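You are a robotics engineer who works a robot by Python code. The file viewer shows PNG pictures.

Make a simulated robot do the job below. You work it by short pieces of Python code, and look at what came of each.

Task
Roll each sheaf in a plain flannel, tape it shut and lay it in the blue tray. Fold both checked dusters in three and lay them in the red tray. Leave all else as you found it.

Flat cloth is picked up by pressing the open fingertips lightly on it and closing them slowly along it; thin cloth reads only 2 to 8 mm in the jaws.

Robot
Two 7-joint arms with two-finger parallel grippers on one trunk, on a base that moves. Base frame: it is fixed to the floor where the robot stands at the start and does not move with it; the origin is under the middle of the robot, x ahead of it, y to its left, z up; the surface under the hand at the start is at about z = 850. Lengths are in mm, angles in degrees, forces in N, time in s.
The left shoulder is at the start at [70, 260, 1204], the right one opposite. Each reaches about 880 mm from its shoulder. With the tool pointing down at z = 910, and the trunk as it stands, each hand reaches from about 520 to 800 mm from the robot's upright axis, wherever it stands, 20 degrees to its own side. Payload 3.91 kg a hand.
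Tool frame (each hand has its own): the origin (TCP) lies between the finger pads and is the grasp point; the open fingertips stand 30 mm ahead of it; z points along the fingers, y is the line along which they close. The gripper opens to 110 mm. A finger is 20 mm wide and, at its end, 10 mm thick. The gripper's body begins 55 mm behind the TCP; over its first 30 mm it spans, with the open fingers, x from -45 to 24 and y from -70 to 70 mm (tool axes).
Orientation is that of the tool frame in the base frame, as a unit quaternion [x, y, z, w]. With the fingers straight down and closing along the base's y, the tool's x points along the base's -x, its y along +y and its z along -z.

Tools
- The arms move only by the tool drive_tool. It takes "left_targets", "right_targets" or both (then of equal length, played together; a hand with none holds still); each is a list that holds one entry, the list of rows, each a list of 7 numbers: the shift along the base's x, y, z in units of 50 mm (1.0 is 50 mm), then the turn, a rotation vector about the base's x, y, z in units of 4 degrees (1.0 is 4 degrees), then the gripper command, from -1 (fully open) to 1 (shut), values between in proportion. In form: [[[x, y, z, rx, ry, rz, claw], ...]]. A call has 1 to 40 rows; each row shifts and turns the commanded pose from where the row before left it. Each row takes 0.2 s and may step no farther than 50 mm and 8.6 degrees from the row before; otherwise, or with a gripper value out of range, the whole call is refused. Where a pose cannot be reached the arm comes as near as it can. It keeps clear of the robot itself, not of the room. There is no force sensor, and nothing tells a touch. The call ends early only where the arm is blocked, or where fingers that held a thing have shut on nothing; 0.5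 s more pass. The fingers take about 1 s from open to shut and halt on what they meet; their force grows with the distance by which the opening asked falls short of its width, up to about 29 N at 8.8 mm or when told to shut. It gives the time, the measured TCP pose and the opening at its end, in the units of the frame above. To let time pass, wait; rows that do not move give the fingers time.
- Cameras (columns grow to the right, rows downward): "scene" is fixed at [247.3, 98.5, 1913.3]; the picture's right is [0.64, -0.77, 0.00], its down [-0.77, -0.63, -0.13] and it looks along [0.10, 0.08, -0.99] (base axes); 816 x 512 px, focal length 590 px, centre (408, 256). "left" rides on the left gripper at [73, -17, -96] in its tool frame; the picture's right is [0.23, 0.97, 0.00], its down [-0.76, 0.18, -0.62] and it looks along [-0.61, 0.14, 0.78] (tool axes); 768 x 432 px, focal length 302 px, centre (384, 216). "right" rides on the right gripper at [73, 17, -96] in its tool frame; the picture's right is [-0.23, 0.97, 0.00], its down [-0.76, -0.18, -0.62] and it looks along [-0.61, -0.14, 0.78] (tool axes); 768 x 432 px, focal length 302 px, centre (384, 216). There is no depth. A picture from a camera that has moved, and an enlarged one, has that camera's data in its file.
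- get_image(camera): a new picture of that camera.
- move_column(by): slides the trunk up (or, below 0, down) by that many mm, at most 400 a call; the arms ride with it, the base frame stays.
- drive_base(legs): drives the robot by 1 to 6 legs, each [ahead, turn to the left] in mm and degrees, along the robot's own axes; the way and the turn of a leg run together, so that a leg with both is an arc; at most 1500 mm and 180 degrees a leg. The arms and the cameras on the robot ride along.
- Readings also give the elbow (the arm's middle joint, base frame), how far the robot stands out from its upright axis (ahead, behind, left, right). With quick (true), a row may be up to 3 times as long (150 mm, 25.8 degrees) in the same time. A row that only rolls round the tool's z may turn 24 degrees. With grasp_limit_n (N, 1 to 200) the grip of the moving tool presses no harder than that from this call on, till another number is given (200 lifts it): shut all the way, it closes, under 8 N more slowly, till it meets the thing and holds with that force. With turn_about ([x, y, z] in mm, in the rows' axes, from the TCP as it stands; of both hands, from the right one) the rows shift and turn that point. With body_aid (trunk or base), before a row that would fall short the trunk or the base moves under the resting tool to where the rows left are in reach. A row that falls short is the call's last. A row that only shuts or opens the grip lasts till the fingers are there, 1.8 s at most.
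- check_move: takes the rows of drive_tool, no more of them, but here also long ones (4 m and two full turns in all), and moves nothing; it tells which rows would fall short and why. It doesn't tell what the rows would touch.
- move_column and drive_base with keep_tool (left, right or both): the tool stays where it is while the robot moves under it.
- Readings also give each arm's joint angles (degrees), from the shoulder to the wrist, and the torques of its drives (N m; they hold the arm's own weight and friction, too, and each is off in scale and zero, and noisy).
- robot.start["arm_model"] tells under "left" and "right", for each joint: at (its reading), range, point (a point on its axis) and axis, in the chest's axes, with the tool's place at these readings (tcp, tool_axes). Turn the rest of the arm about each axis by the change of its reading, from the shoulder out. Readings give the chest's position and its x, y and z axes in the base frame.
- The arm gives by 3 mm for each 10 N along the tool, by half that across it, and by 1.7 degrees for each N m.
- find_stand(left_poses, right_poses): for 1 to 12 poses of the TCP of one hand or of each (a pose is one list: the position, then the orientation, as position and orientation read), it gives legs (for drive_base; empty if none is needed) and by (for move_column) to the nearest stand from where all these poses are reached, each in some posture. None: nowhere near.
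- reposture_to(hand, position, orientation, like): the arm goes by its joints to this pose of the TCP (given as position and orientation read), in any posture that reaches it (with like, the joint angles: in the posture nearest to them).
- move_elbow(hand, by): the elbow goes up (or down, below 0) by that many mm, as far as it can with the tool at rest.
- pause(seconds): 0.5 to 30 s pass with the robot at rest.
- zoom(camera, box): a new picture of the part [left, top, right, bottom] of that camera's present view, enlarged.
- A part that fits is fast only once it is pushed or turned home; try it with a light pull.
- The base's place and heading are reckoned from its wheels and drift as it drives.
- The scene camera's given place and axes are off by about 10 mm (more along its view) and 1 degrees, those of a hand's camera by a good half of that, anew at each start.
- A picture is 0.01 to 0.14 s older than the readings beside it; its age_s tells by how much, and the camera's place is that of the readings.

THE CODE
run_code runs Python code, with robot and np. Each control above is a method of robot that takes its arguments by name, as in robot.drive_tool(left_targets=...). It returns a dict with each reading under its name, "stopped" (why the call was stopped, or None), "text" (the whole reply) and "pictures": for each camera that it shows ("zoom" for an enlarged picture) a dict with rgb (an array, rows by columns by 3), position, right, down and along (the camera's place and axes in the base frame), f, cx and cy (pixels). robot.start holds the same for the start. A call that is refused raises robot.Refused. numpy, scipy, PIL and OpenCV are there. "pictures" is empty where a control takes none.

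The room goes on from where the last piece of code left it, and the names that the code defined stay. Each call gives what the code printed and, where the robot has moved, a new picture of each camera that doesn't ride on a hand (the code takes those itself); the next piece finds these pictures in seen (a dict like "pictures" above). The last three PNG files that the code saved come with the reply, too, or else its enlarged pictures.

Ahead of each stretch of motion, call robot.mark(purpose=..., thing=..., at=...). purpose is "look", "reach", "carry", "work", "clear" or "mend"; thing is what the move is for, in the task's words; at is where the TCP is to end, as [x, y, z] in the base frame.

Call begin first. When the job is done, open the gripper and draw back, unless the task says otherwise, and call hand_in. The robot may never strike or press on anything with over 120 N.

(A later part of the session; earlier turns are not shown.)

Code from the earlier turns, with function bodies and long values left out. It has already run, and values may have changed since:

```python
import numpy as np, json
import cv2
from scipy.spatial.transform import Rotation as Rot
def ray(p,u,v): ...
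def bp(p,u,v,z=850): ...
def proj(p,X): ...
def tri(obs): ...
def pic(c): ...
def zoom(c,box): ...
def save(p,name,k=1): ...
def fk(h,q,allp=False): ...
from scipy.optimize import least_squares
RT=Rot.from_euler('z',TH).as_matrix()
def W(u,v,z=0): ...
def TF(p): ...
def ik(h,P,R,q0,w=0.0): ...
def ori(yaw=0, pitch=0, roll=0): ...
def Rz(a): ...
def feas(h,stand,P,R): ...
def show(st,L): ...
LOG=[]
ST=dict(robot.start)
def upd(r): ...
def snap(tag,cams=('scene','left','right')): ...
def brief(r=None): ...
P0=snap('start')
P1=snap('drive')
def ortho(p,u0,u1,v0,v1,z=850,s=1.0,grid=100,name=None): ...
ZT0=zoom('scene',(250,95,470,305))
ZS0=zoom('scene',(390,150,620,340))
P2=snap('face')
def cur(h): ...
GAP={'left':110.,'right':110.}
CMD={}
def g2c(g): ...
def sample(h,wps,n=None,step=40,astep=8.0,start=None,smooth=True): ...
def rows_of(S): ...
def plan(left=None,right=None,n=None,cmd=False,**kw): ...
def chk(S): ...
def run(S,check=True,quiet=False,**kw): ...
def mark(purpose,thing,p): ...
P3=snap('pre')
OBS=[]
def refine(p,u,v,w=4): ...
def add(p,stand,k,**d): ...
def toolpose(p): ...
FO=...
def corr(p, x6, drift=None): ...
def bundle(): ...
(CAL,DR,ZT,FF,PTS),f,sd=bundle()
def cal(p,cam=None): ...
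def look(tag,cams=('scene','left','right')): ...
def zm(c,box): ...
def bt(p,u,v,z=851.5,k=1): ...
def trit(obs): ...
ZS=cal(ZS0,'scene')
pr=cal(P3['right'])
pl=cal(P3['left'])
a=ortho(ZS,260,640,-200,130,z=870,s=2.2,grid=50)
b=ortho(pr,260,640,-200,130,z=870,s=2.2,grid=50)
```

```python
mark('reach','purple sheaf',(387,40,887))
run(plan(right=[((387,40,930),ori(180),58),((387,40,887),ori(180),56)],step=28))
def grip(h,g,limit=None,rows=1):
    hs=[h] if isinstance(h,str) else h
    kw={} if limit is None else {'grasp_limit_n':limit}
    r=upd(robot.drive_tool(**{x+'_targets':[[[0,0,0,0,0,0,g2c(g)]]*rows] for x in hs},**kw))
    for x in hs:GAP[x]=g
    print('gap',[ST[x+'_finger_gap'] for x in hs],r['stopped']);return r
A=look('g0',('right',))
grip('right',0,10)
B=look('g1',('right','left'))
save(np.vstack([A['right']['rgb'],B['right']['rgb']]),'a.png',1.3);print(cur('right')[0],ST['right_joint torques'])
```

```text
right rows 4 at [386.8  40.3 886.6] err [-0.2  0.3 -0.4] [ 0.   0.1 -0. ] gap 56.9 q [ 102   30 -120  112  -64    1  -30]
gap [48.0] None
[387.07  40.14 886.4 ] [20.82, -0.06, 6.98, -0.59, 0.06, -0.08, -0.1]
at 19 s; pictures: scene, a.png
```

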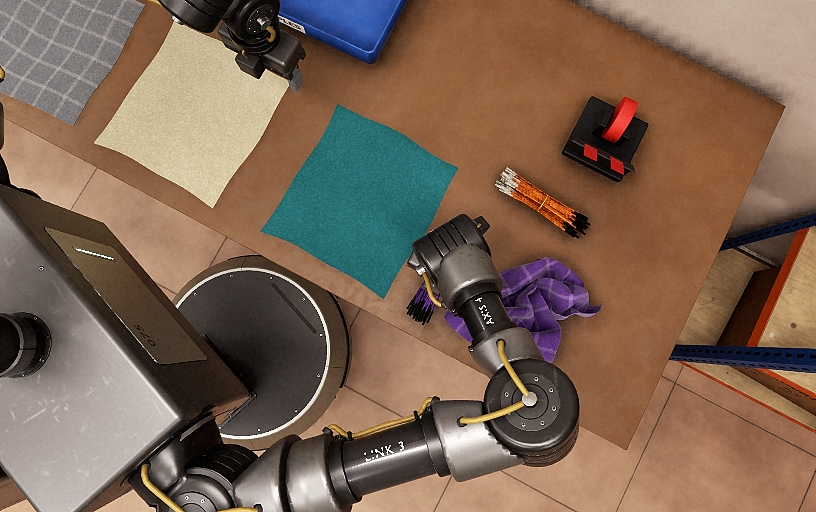

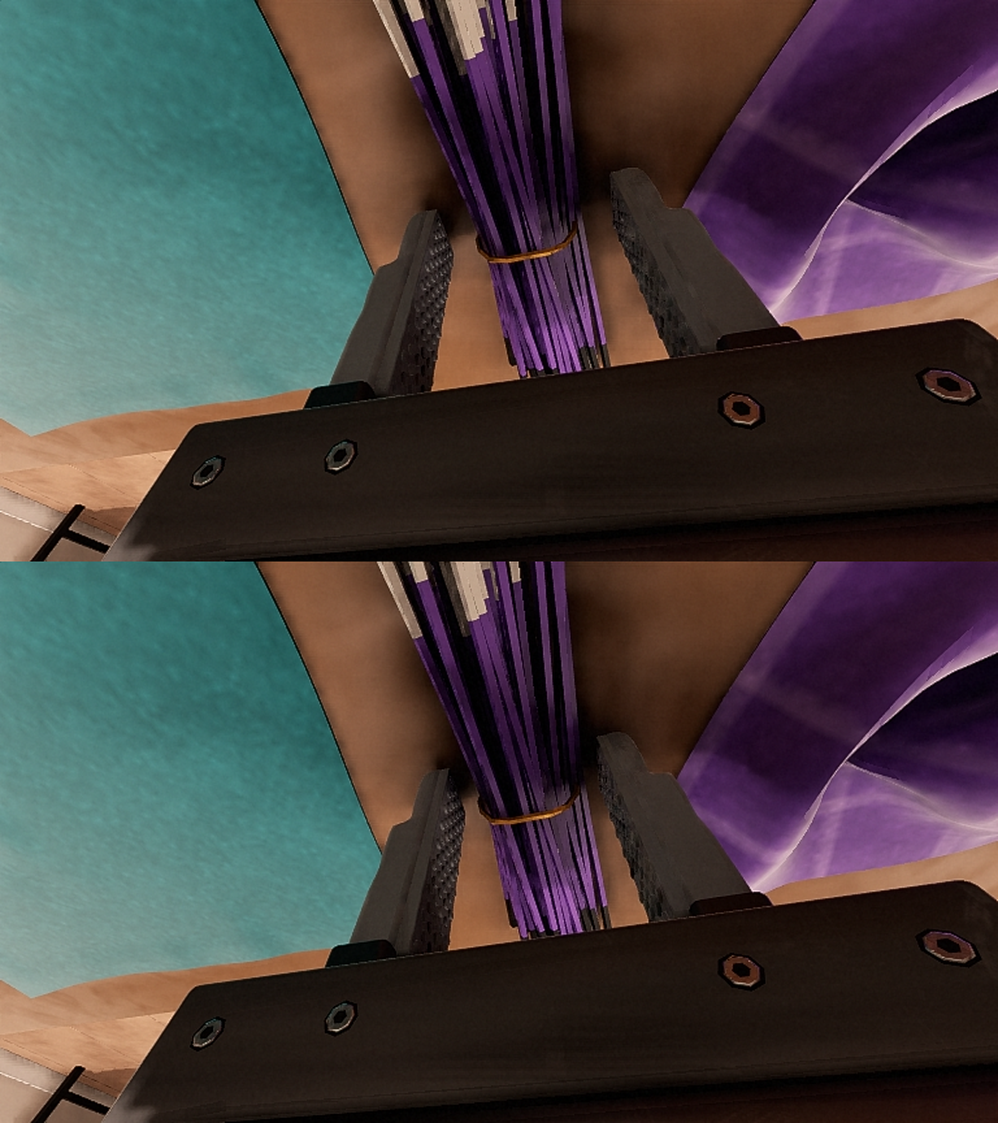

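```python
upd(robot.pause(seconds=0.6));print(ST['t'],ST['right_finger_gap'])
B=look('g1',('right','left'))
save(zm('right',(280,80,560,280)),'a.png',1.3);save(zm('left',(540,150,768,330)),'b.png',1.3)
```

```text
20.0 48.0
at 20 s; pictures: scene, a.png, b.png
```

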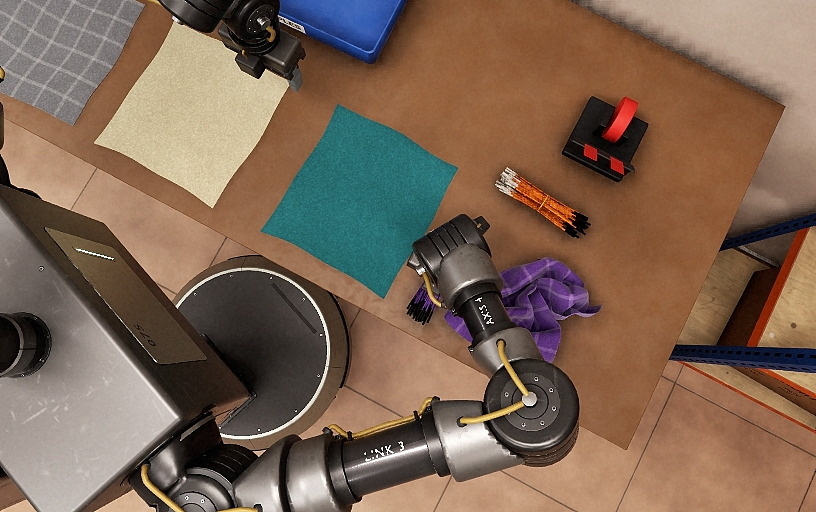

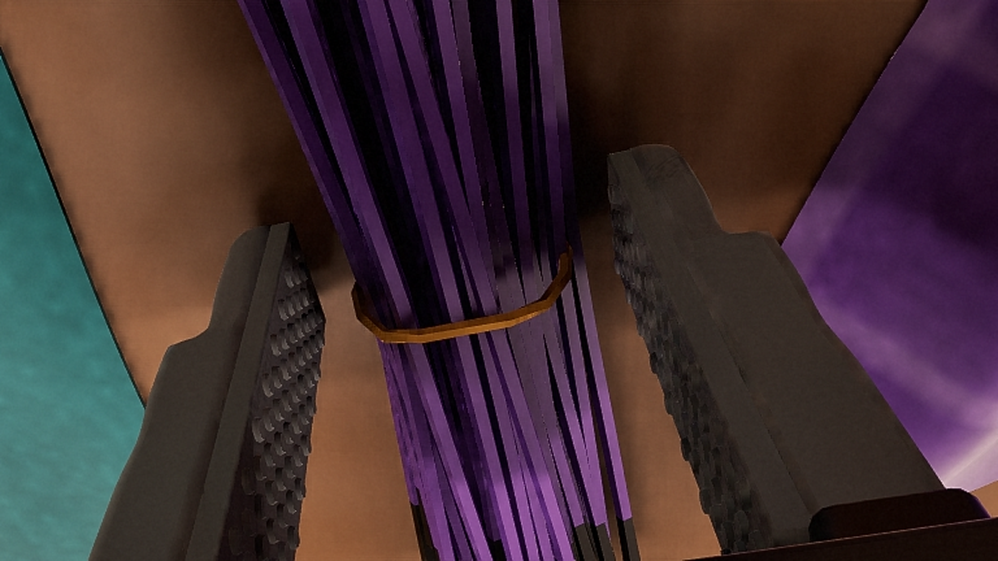

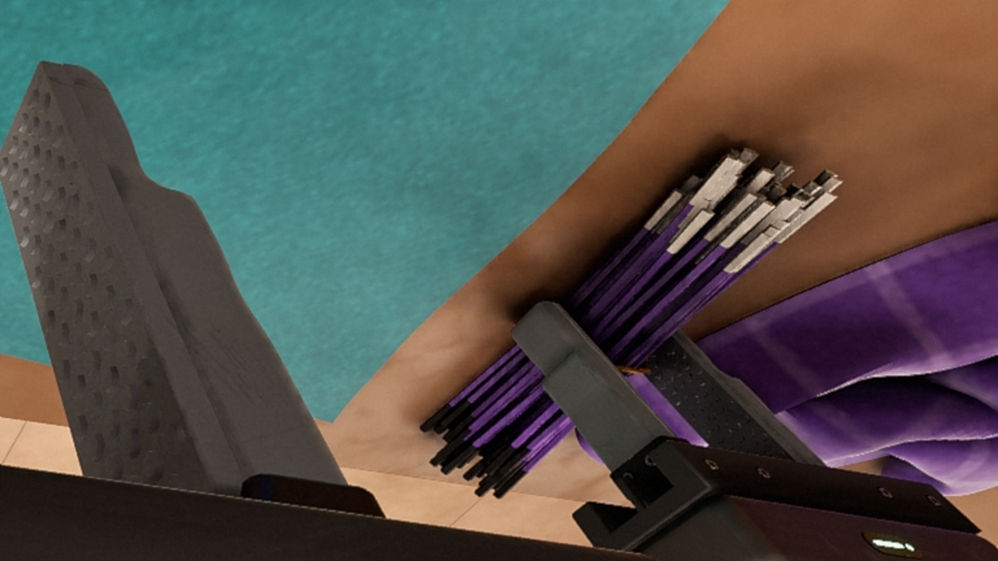

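```python
zr=zm('right',(280,80,560,280));zl=zm('left',(540,150,768,330))
print('band top',trit([(zr,463/1.3,327/1.3),(pr,612/1.5,151/1.5),(ZS,230,332)]))
print('band top',trit([(zr,463/1.3,327/1.3),(pr,612/1.5,151/1.5)]))
print('band l',trit([(zr,355/1.3,293/1.3),(pr,574/1.5,151/1.5)]))
print('band r',trit([(zr,569/1.3,258/1.3),(pr,647/1.5,134/1.5)]))
save(zm('left',(660,170,768,260)),'a.png',1.6)
save(zm('scene',(430,215,485,255)),'b.png',1.4)
save(zoom('scene',(490,160,600,245)),'c.png',1.4)
```

```text
band top (array([386.9,  40.2, 879.5]), [array([1.7, 2.6]), array([-0.6, -1.2]), array([-0.2,  0.5])])
band top (array([384.9,  40.3, 875.9]), [array([1.9, 0. ]), array([-0.5,  0. ])])
band l (array([383.3,  58.2, 858.2]), [array([1. , 0.2]), array([-0.3, -0.1])])
band r (array([383.9,  22.9, 861.3]), [array([ 0.9, -0.2]), array([-0.3,  0.1])])
at 20 s; pictures: a.png, b.png, c.png
```

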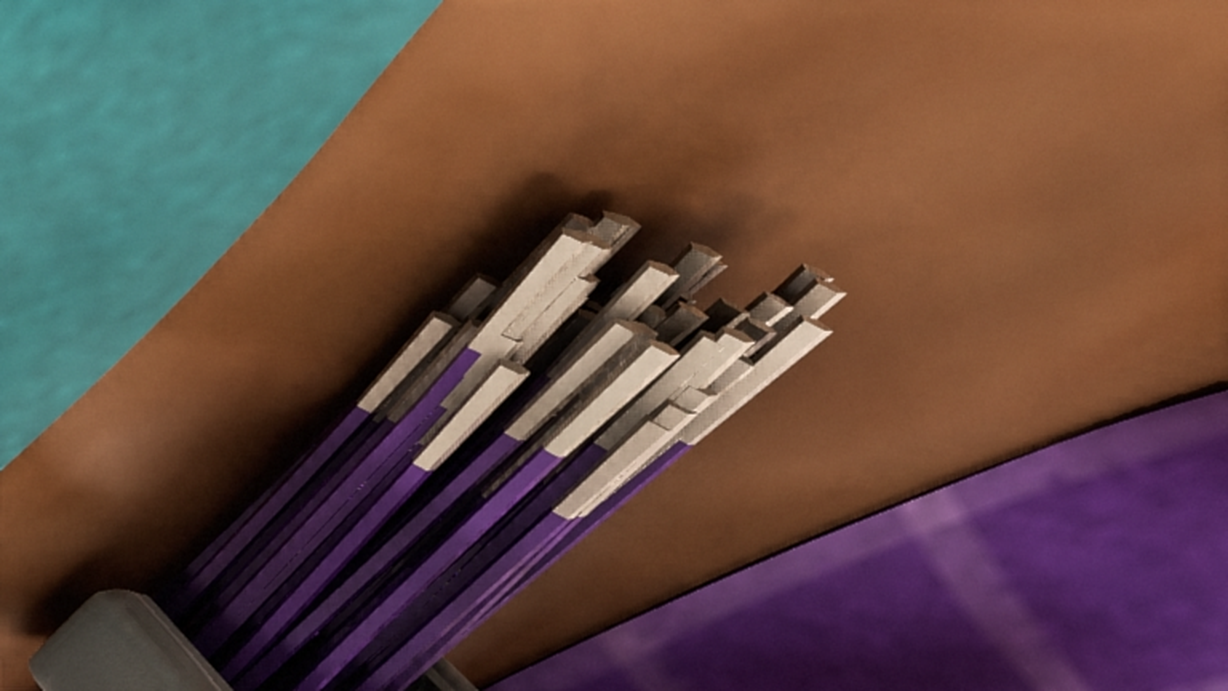

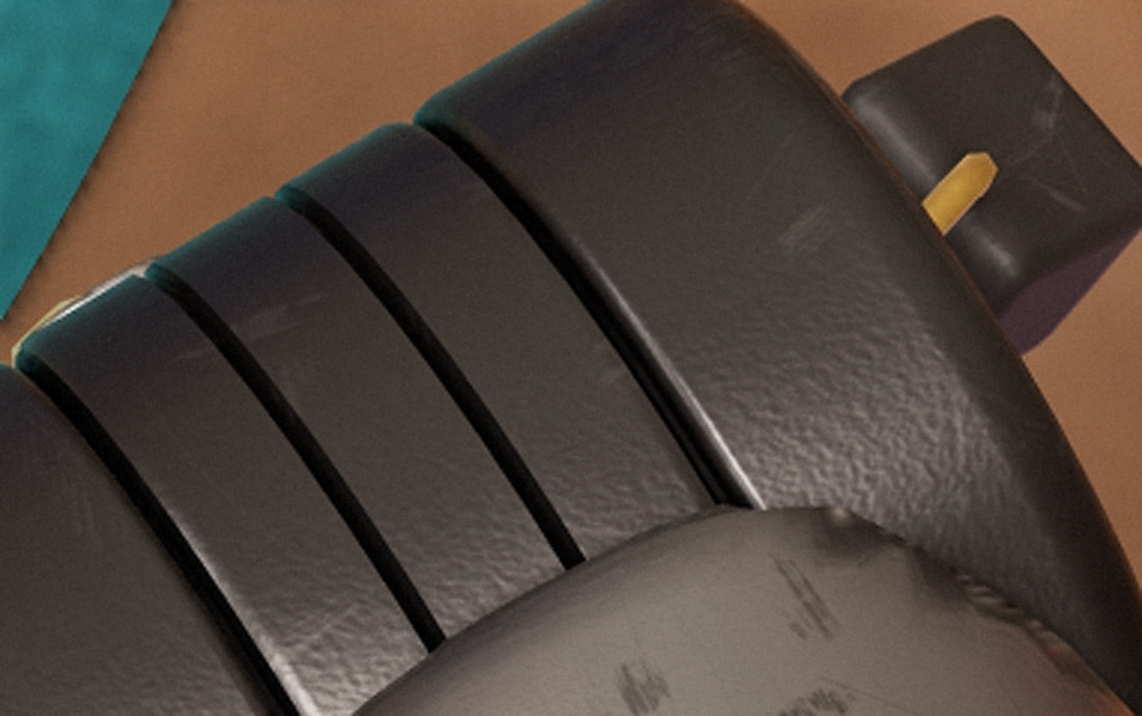

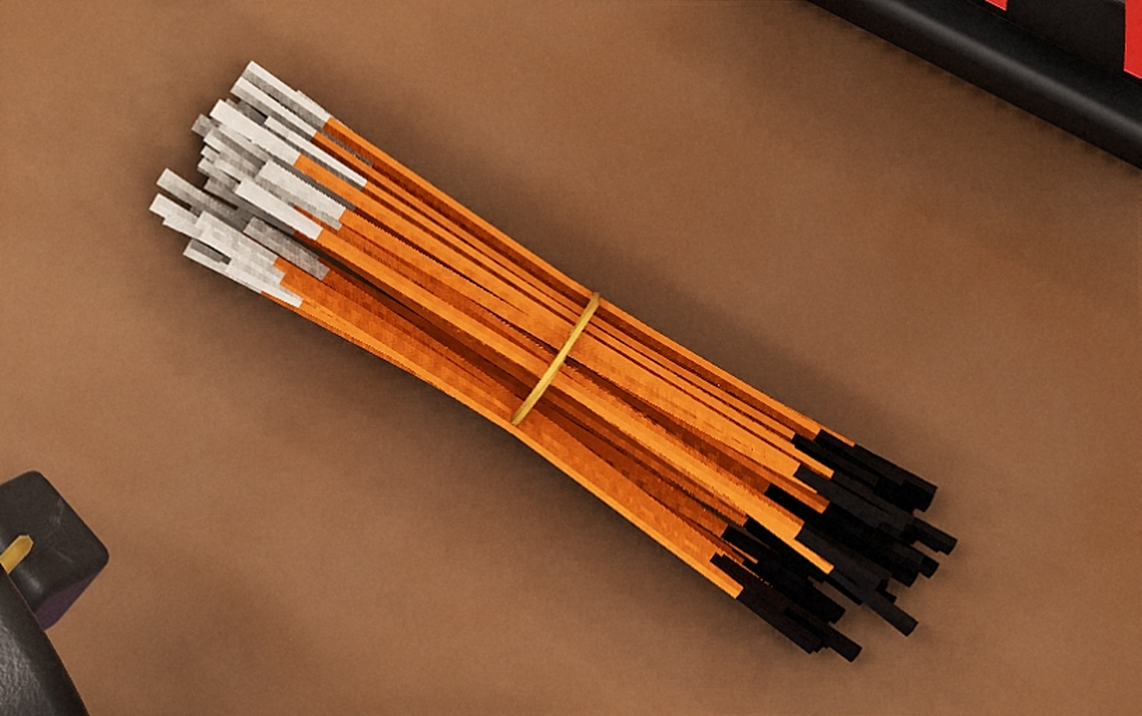

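```python
mark('carry','purple sheaf',(442,218,888.5))
run(plan(right=[((392,55,925),ori(180)),((420,140,945),ori(180)),((440,208,925),ori(180)),((442,218,900),ori(180)),((442,218,888.5),ori(180))],step=26))
A=look('placed',('right','left'))
save(A['right'],'a.png',1.5);save(A['left'],'b.png',1.5);print(ST['right_joint torques'])
```

```text
right rows 10 at [441.1 218.1 889.4] err [-0.9  0.1  0.9] [ 0.   0.1 -0. ] gap 48.0 q [  99    4 -115  100  -65    5  -14]
[22.67, 2.24, 7.87, -0.95, 0.05, -0.06, -0.05]
at 23 s; pictures: scene, a.png, b.png
```

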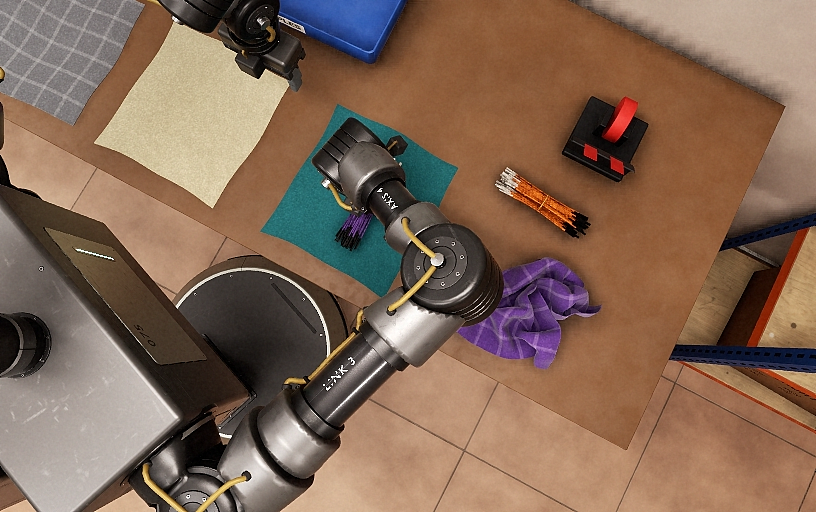

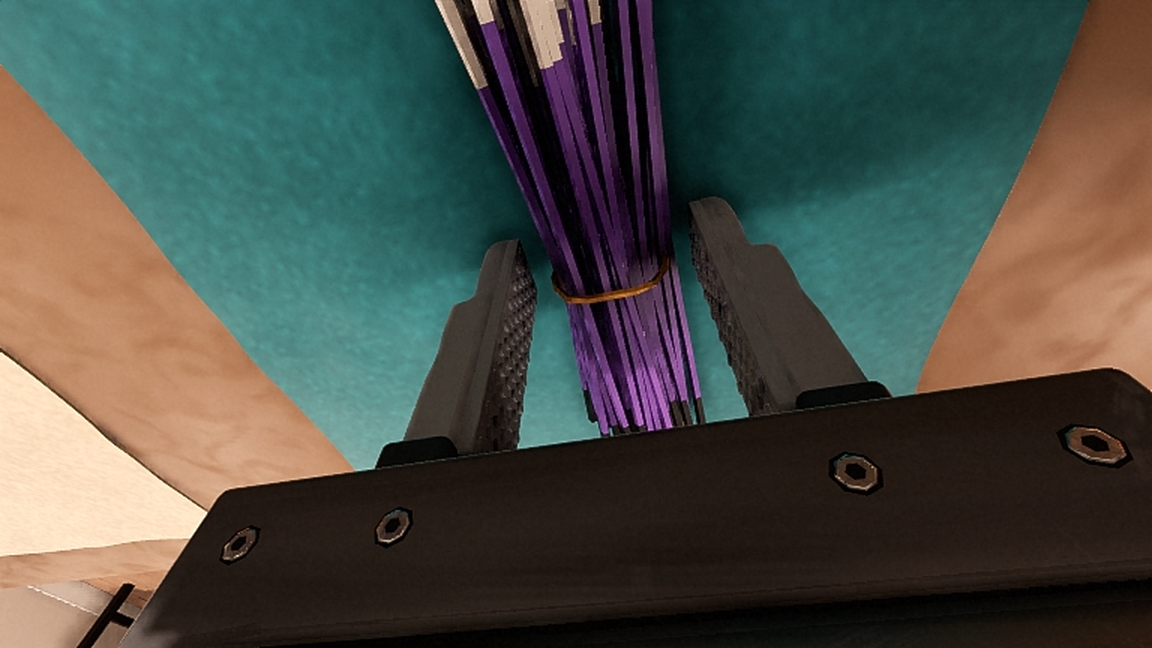

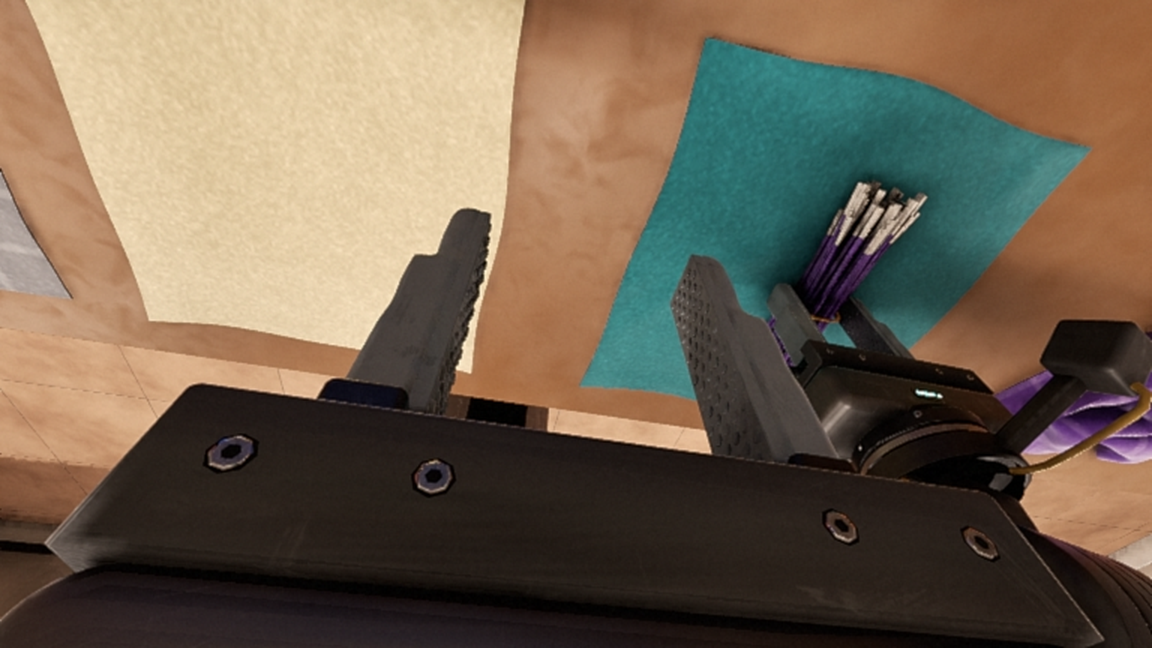

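```python
ZTc=cal(ZT0,'scene')
o=ortho(ZTc,290,600,80,390,z=851.7,s=2,grid=0).astype(int);m=(o[...,1]-o[...,0])>25
for u in(310,350,400,442,490,535,575):
    c=np.where(m[int((600-u)*2)])[0];print(u,390-c.min()/2,390-(c.max()+1)/2)
mark('clear','purple sheaf',(442,218,935))
grip('right',66,200)
mark('reach','teal flannel',(350,338,890))
S=plan(right=[((442,218,925),ori(180),66),((420,250,945),ori(180),55),((360,325,925),ori(180),42),((350,338,890),ori(180),40)],
       left=[((545,380,980),ori(180),50),((536,340,925),ori(180),42),((535,333,890),ori(180),40)],step=28)
run(S)
A=look('prepinch')
save(A['right'],'a.png',1.5);save(A['left'],'b.png',1.5);print(ST['right_joint torques'],ST['left_joint torques'])
```

```text
310 367.0 106.0
350 363.0 106.5
400 362.5 102.0
442 361.5 97.5
490 357.5 98.0
535 357.5 101.0
575 362.0 101.0
gap [66.0] None
left rows 8 at [534.4 332.5 889.9] err [-0.6 -0.5 -0.1] [-0.1  0.   0.1] gap 40.1 q [ 106    6 -128   96  -52   12   17]
right rows 8 at [350.  337.2 890.5] err [-0.  -0.8  0.5] [-0.1 -0.3 -0.1] gap 39.8 q [  98  -11 -109  112  -68    0   13]
[18.24, 2.57, 7.45, -0.64, -0.04, 0.09, -0.11] [17.02, 0.76, 6.45, -2.25, -0.04, -0.12, -0.1]
at 26 s; pictures: scene, a.png, b.png
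```

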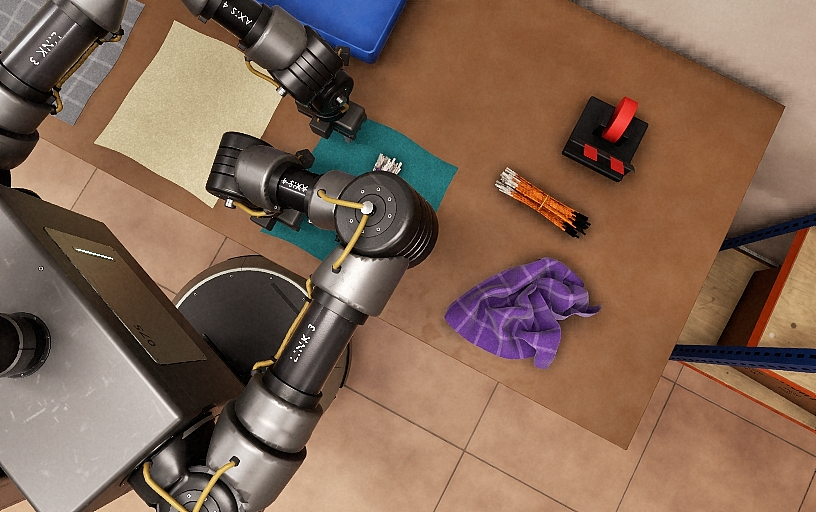

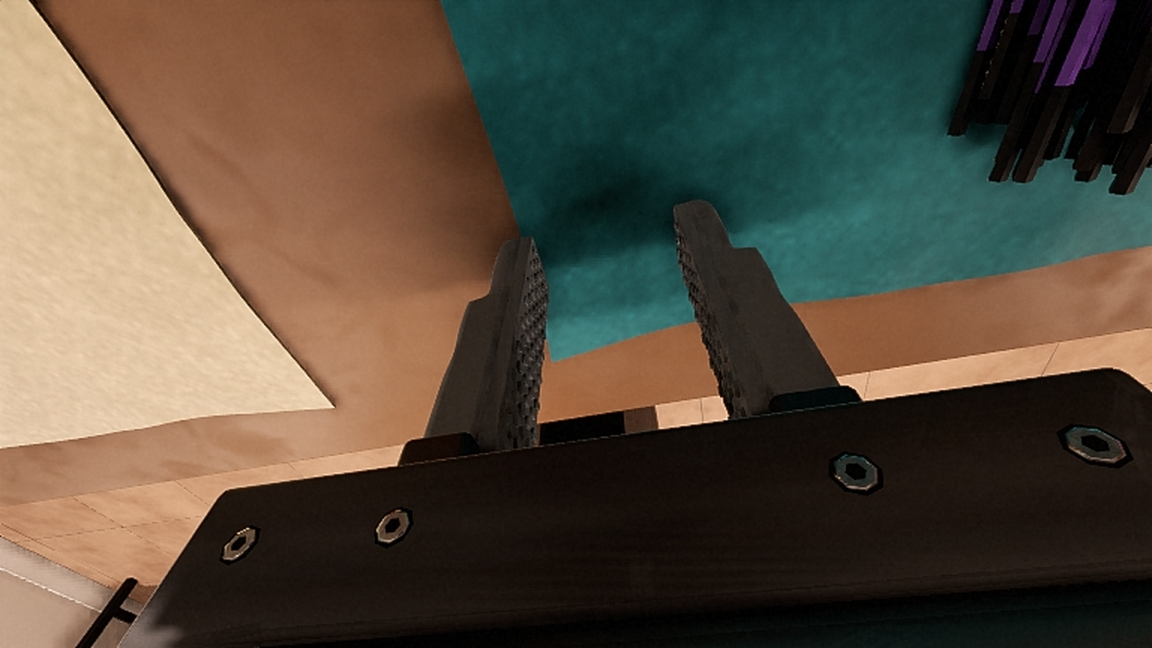

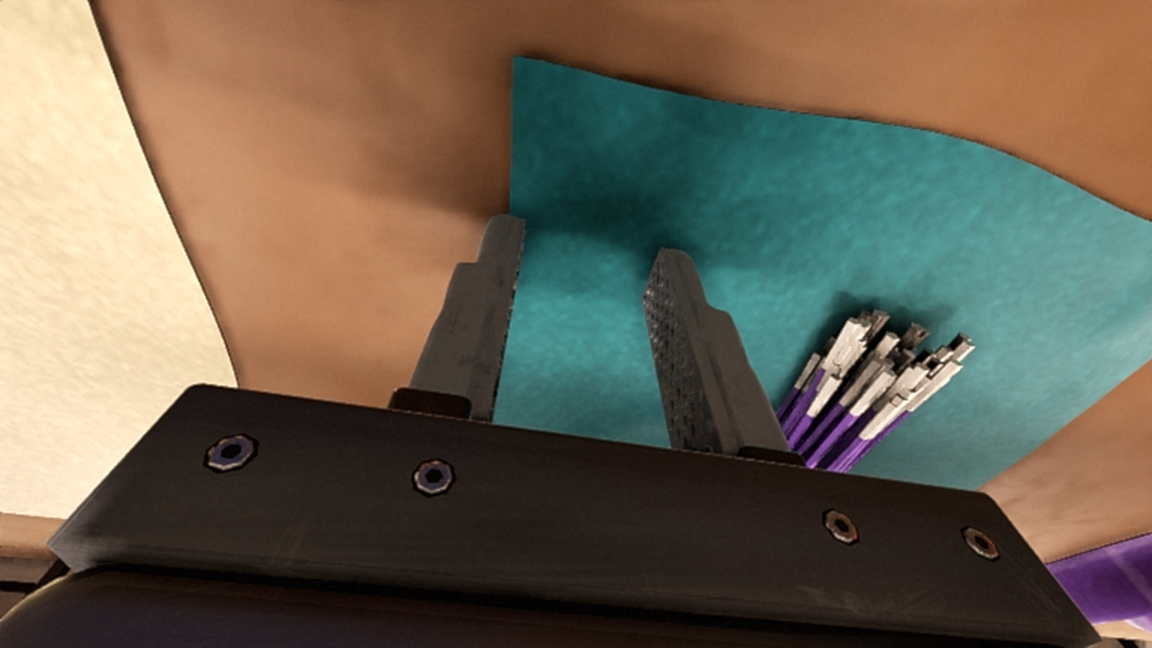

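```python
raw={p['cam']:p for p in LOG if p['tag']=='prepinch'}
add(raw['right'],2,1.5,TNL=(552,363),CNR=(337,407));add(raw['left'],2,1.5,TFL=(513,56))
(CAL,DR,ZT,FF,PTS),f,sd=bundle();print(CAL,ZT,sd[24],f[2*len(OBS)-6:2*len(OBS)])
zc=ZT+30-0.5
print('aim z',zc)
mark('reach','teal flannel',(350,336,zc))
run(plan(right=[((350,336,zc+3),ori(180),40)],left=[((535,331,zc+3),ori(180),40)],n=2))
print(ST['right_joint torques'],ST['left_joint torques'])
run(plan(right=[((350,336,zc),ori(180),40)],left=[((535,331,zc),ori(180),40)],n=2,cmd=True))
print(ST['right_joint torques'],ST['left_joint torques'])
A=look('touch',('left','right'))
save(np.vstack([A['left']['rgb'],A['right']['rgb']]),'a.png',1.3)
```

```text
{'left': array([-2.85, -0.67,  1.37, -0.17, -0.22,  0.4 ]), 'right': array([-8.76,  1.51,  5.34, -0.62, -0.34, -0.09]), 'scene': array([  4.74,   3.8 , -14.92,   0.43,   0.25,  -0.45])} 851.4993319118635 0.9459571854090837 [ 0.39 -0.07 -0.16 -0.13  0.3  -0.25]
aim z 880.9993319118635
left rows 2 at [535.4 331.5 884. ] err [0.4 0.5 0. ] [-0.1  0.  -0.4] gap 40.1 q [ 104    7 -126   94  -54   11   16]
right rows 2 at [350.1 336.9 883.5] err [ 0.1  0.9 -0.5] [0.  0.3 0.4] gap 39.8 q [  97  -11 -110  111  -67    0   11]
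[17.62, 1.78, 7.31, -0.57, -0.07, -0.03, 0.0] [17.24, 0.78, 6.98, -2.2, -0.11, 0.0, -0.1]
left rows 2 at [535.6 331.5 882.3] err [0.6 0.5 1.3] [-0.1  0.  -0.2] gap 40.3 q [ 104    7 -126   94  -54   11   16]
right rows 2 at [349.3 336.6 881.2] err [-0.7  0.6  0.2] [0.  0.3 0.4] gap 39.8 q [  97  -11 -110  111  -67   -1   11]
[16.62, 2.28, 6.4, 0.01, 0.17, 0.11, -0.05] [15.9, -0.55, 6.15, -2.02, -0.04, -0.05, -0.08]
at 28 s; pictures: scene, a.png
```

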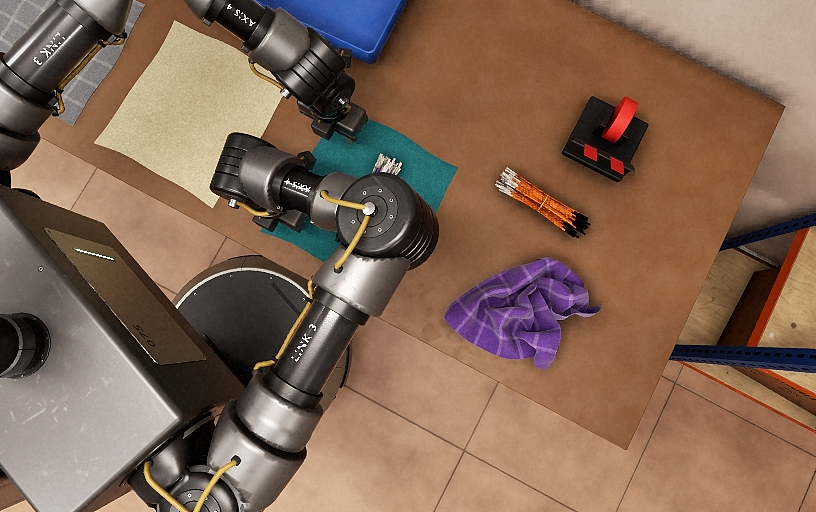

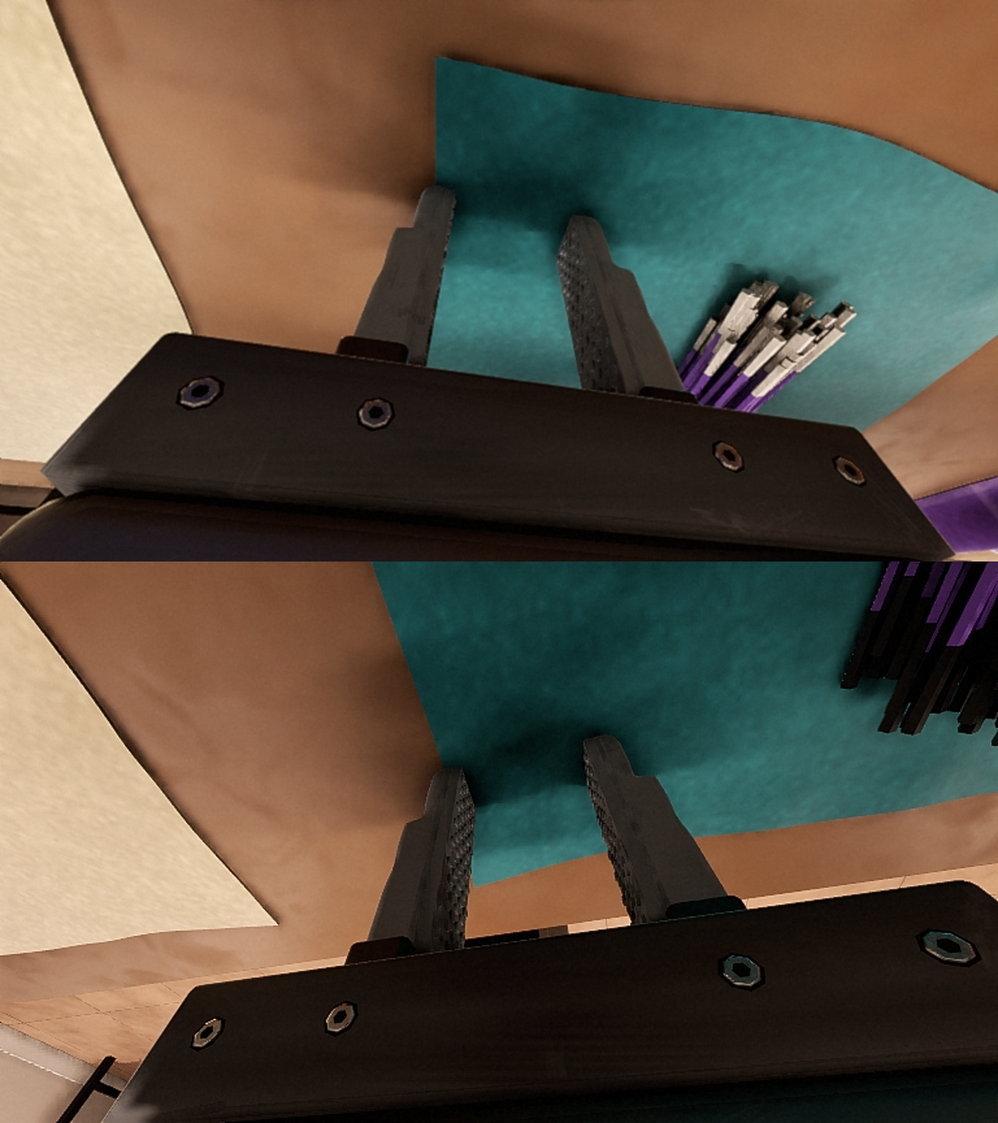

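```python
def rel(**hands):
    """hands: h=[(du,dv,dz,gap),...] raw rows in table axes"""
    kw={k:v for k,v in hands.items() if k not in('left','right')}
    T={h+'_targets':[[[float(x) for x in RT@np.array(r[:3],float)/50]+[0,0,0,g2c(r[3])] for r in rows]] for h,rows in hands.items() if h in('left','right')}
    r=upd(robot.drive_tool(**T,**kw))
    for h in('left','right'):
        if h in hands:
            GAP[h]=hands[h][-1][3]
            if h in CMD:CMD[h]=(CMD[h][0]+np.sum([x[:3] for x in hands[h]],0),CMD[h][1])
            print(h,cur(h)[0].round(1),'gap',ST[h+'_finger_gap'],'tq',ST[h+'_joint torques'])
    if r['stopped']:print('STOPPED',r['stopped'])
    return r
mark('work','teal flannel',(350,318,881))
rows=[(0,0,-.8,40)]+[(0,-3,0,g) for g in(34,28,22,16,10)]+[(0,-3,0,0),(0,0,0,0)]
rel(left=rows,right=rows)
A=look('pinch',('left','right'))
save(np.vstack([A['left']['rgb'],A['right']['rgb']]),'a.png',1.5)
```

```text
left [535.3 314.1 882.7] gap 3.4 tq [15.36, 0.23, 6.15, -1.81, 0.22, -0.42, -0.06]
right [349.4 320.  881.1] gap 2.4 tq [16.37, 2.4, 5.46, 0.1, -0.4, 0.09, -0.05]
at 30 s; pictures: scene, a.png
```

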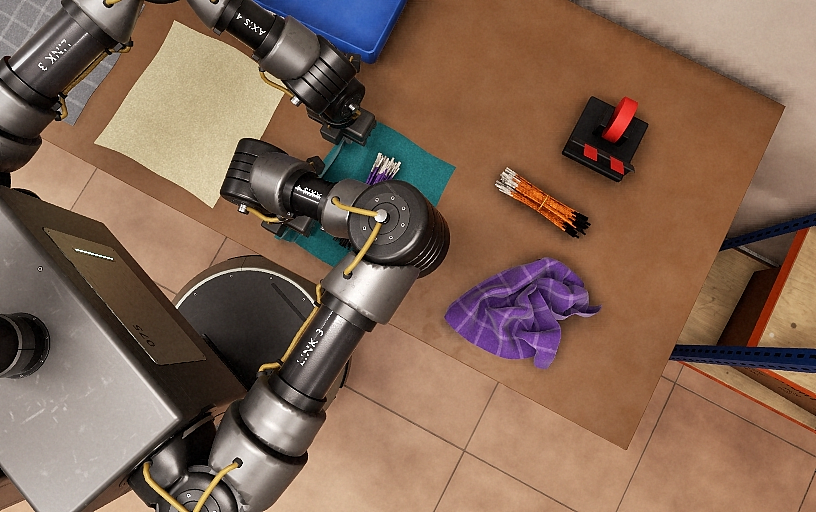

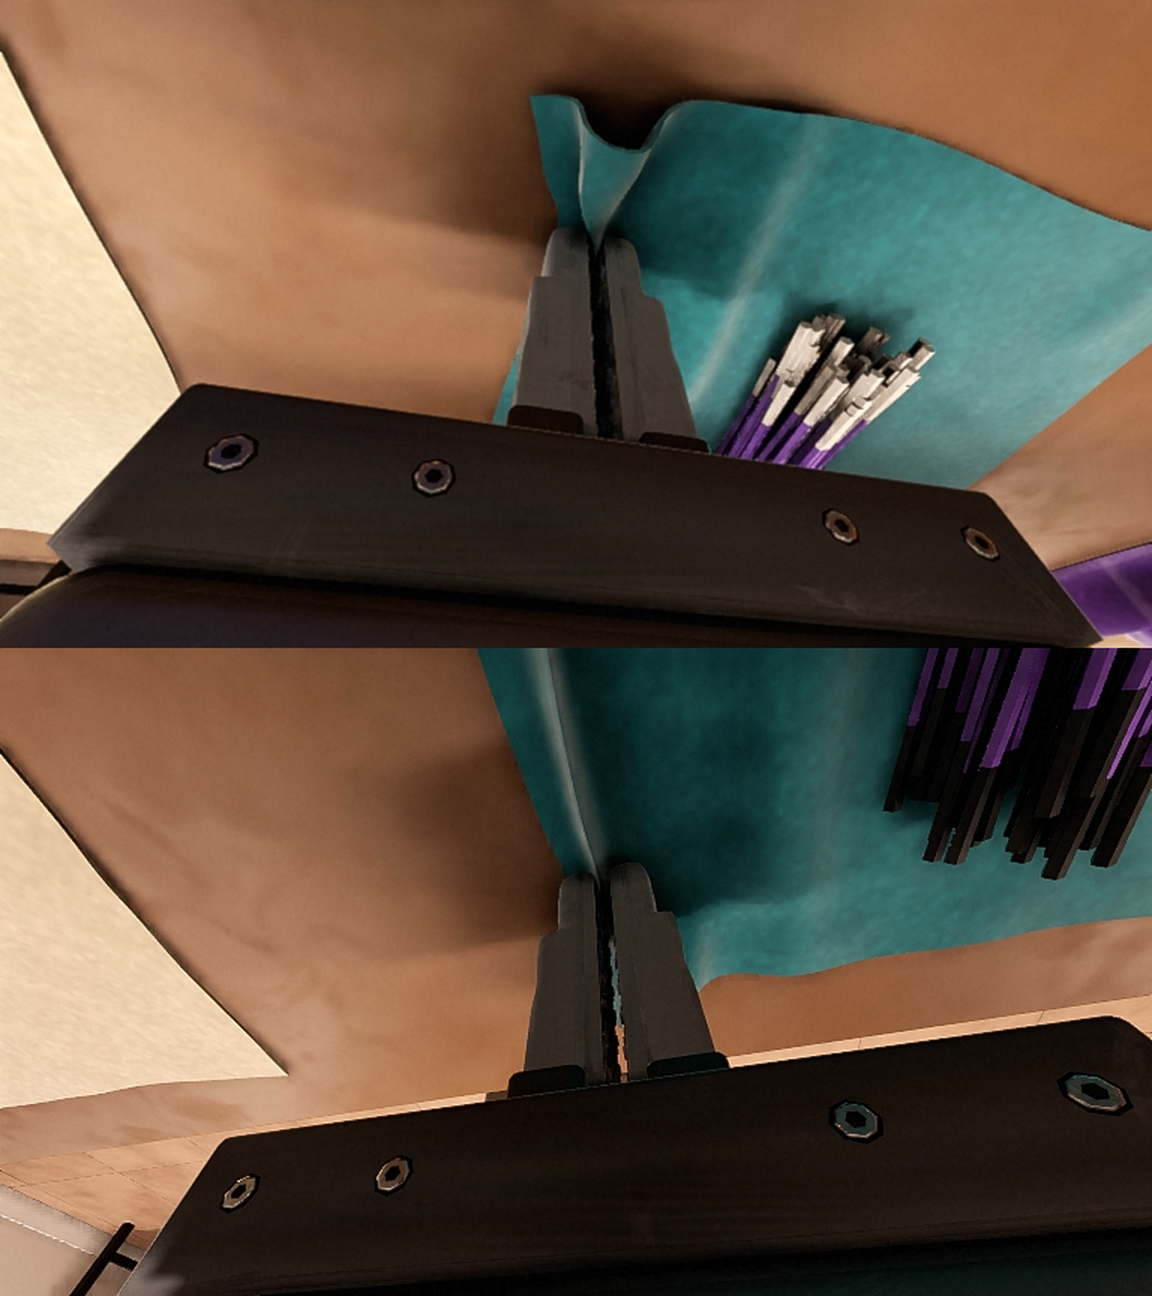

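```python
A=look('pinch')
ims=[ortho(A[c],280,600,80,380,z=868,s=1.7,grid=50) for c in('scene','left','right')]
save(np.hstack(ims),'a.png')
```

```text
at 30 s; pictures: a.png
```

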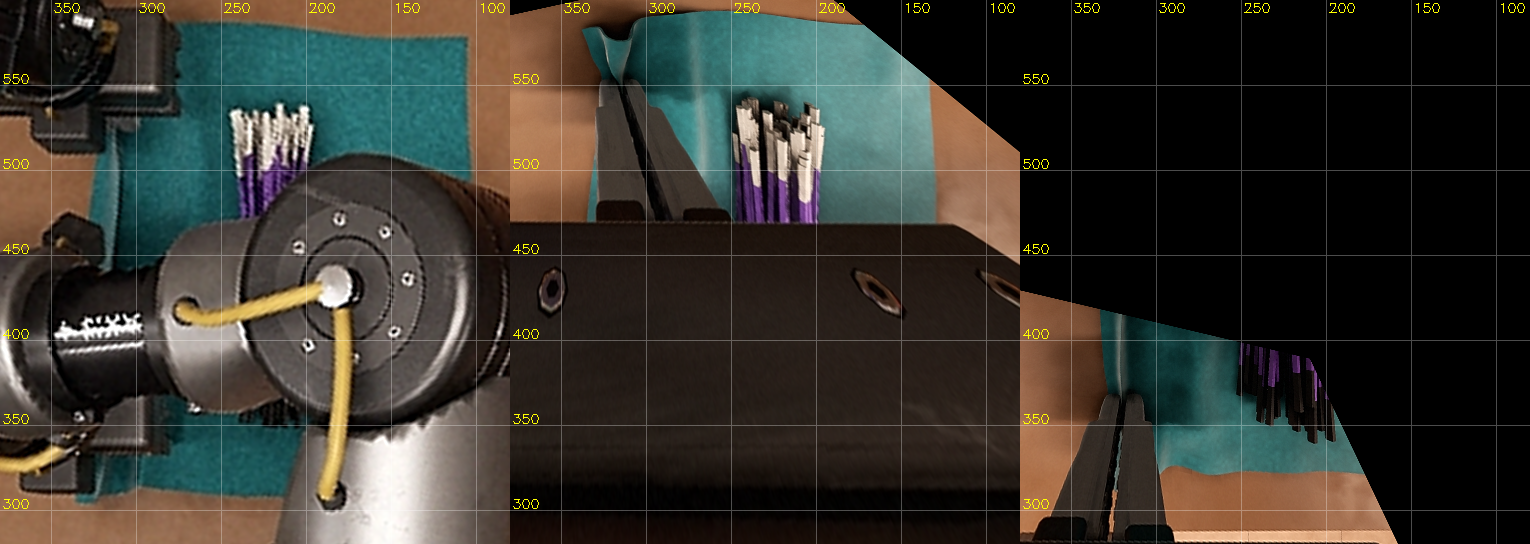

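```python
def flap(u,v0,L,sgn,h=33,zb=854,aend=20,Rm=None):
    # sgn=+1: the edge starts at +v of the pivot v0
    Rm=ori(180) if Rm is None else Rm
    w=[((u,v0+sgn*L*np.cos(np.radians(a)),zb+30+L*np.sin(np.radians(a))),Rm,0) for a in(15,35,55,75,90)]
    r=L-h
    w+=[((u,v0-sgn*r*np.cos(np.radians(a)),zb+h+30+r*np.sin(np.radians(a))),Rm,0) for a in(65,40,aend)]
    return w
S=plan(left=flap(535,247,66,1),right=flap(349.5,249,70,1),step=13)
mark('work','teal flannel',S['right'][-1][0])
run(S)
A=look('overA')
save(np.vstack([A['left']['rgb'],A['right']['rgb']]),'a.png',1.5)
```

```text
left rows 13 at [535.2 216.1 925.8] err [ 0.2  0.1 -2.5] [-0.2  0.5  0.2] gap 2.4 q [ 105   -9 -124   72  -59   25   13]
right rows 13 at [349.6 212.9 928.1] err [ 0.1 -1.3 -1.6] [-0.2  0.3 -0. ] gap 2.4 q [ 103    9 -109  124  -69    2    4]
at 34 s; pictures: scene, a.png
```

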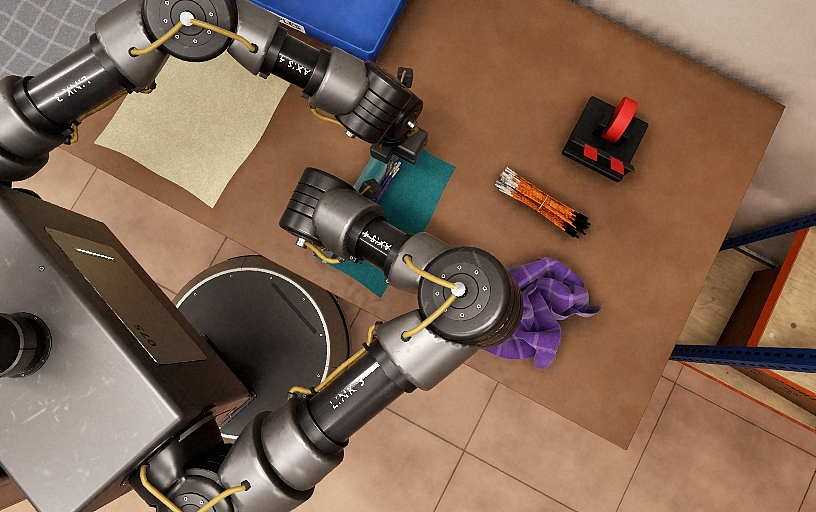

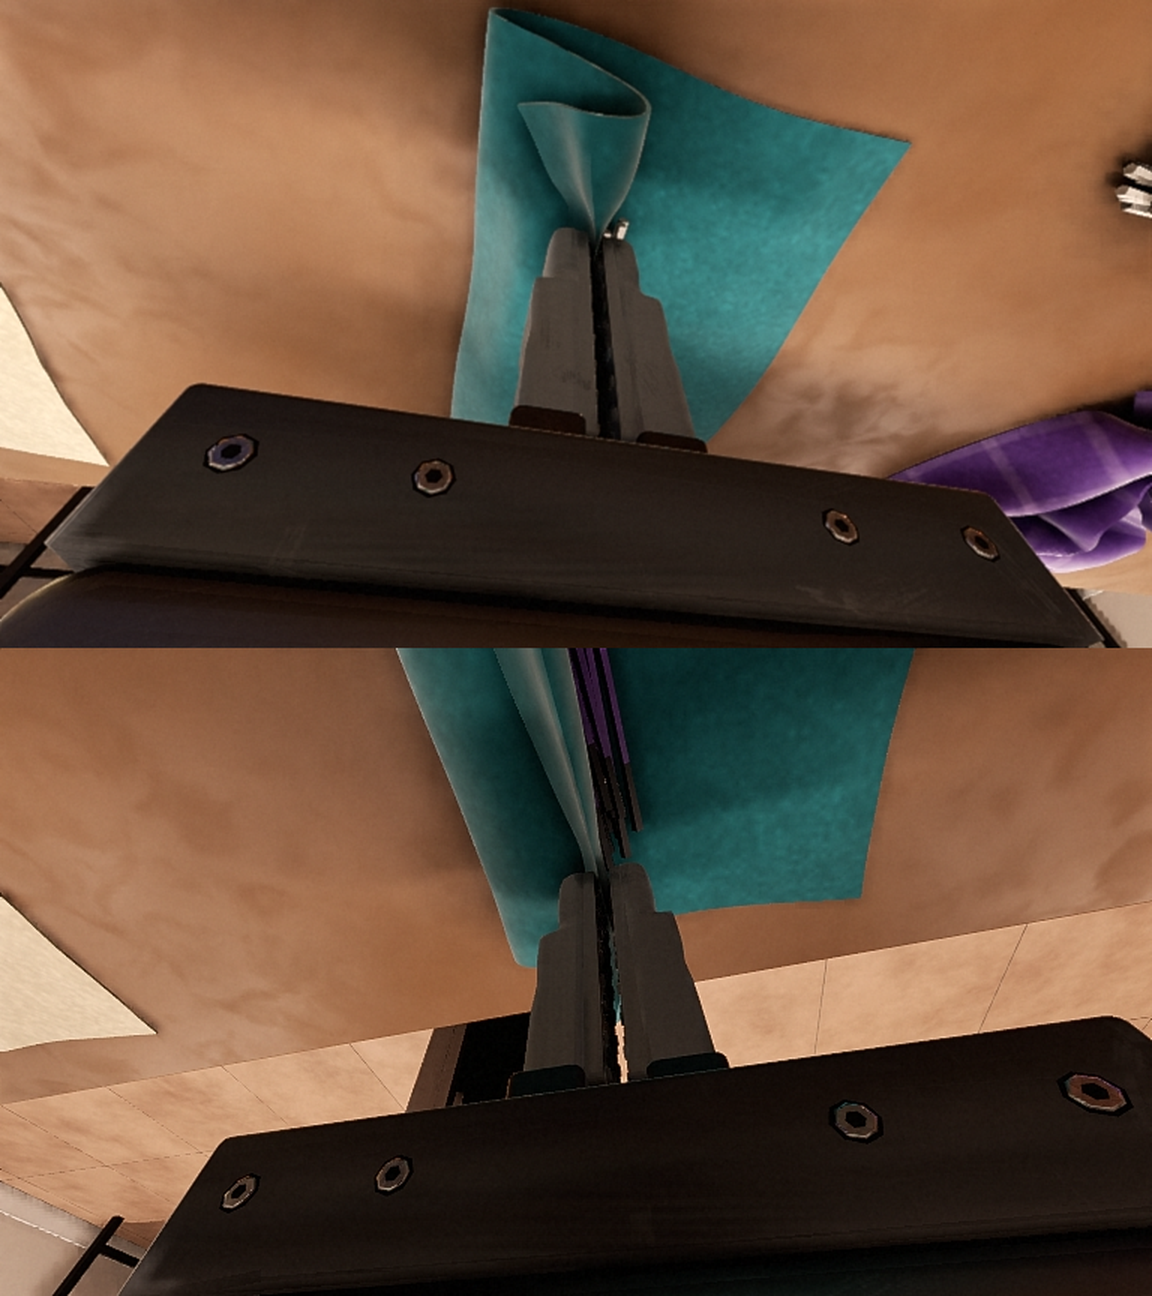

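```python
for h,dz in(('left',-2.3),('right',-1.3)): CMD[h]=(CMD[h][0]+[0,0,dz],CMD[h][1])
ims=[ortho(A[c],280,600,80,380,z=875,s=1.7,grid=50) for c in('scene','left','right')]
save(np.hstack(ims),'a.png')
save(zm('scene',(330,120,470,220)),'b.png',1.4)
save(zm('left',(290,0,500,180)),'c.png',1.4)
```

```text
at 34 s; pictures: a.png, b.png, c.png
```

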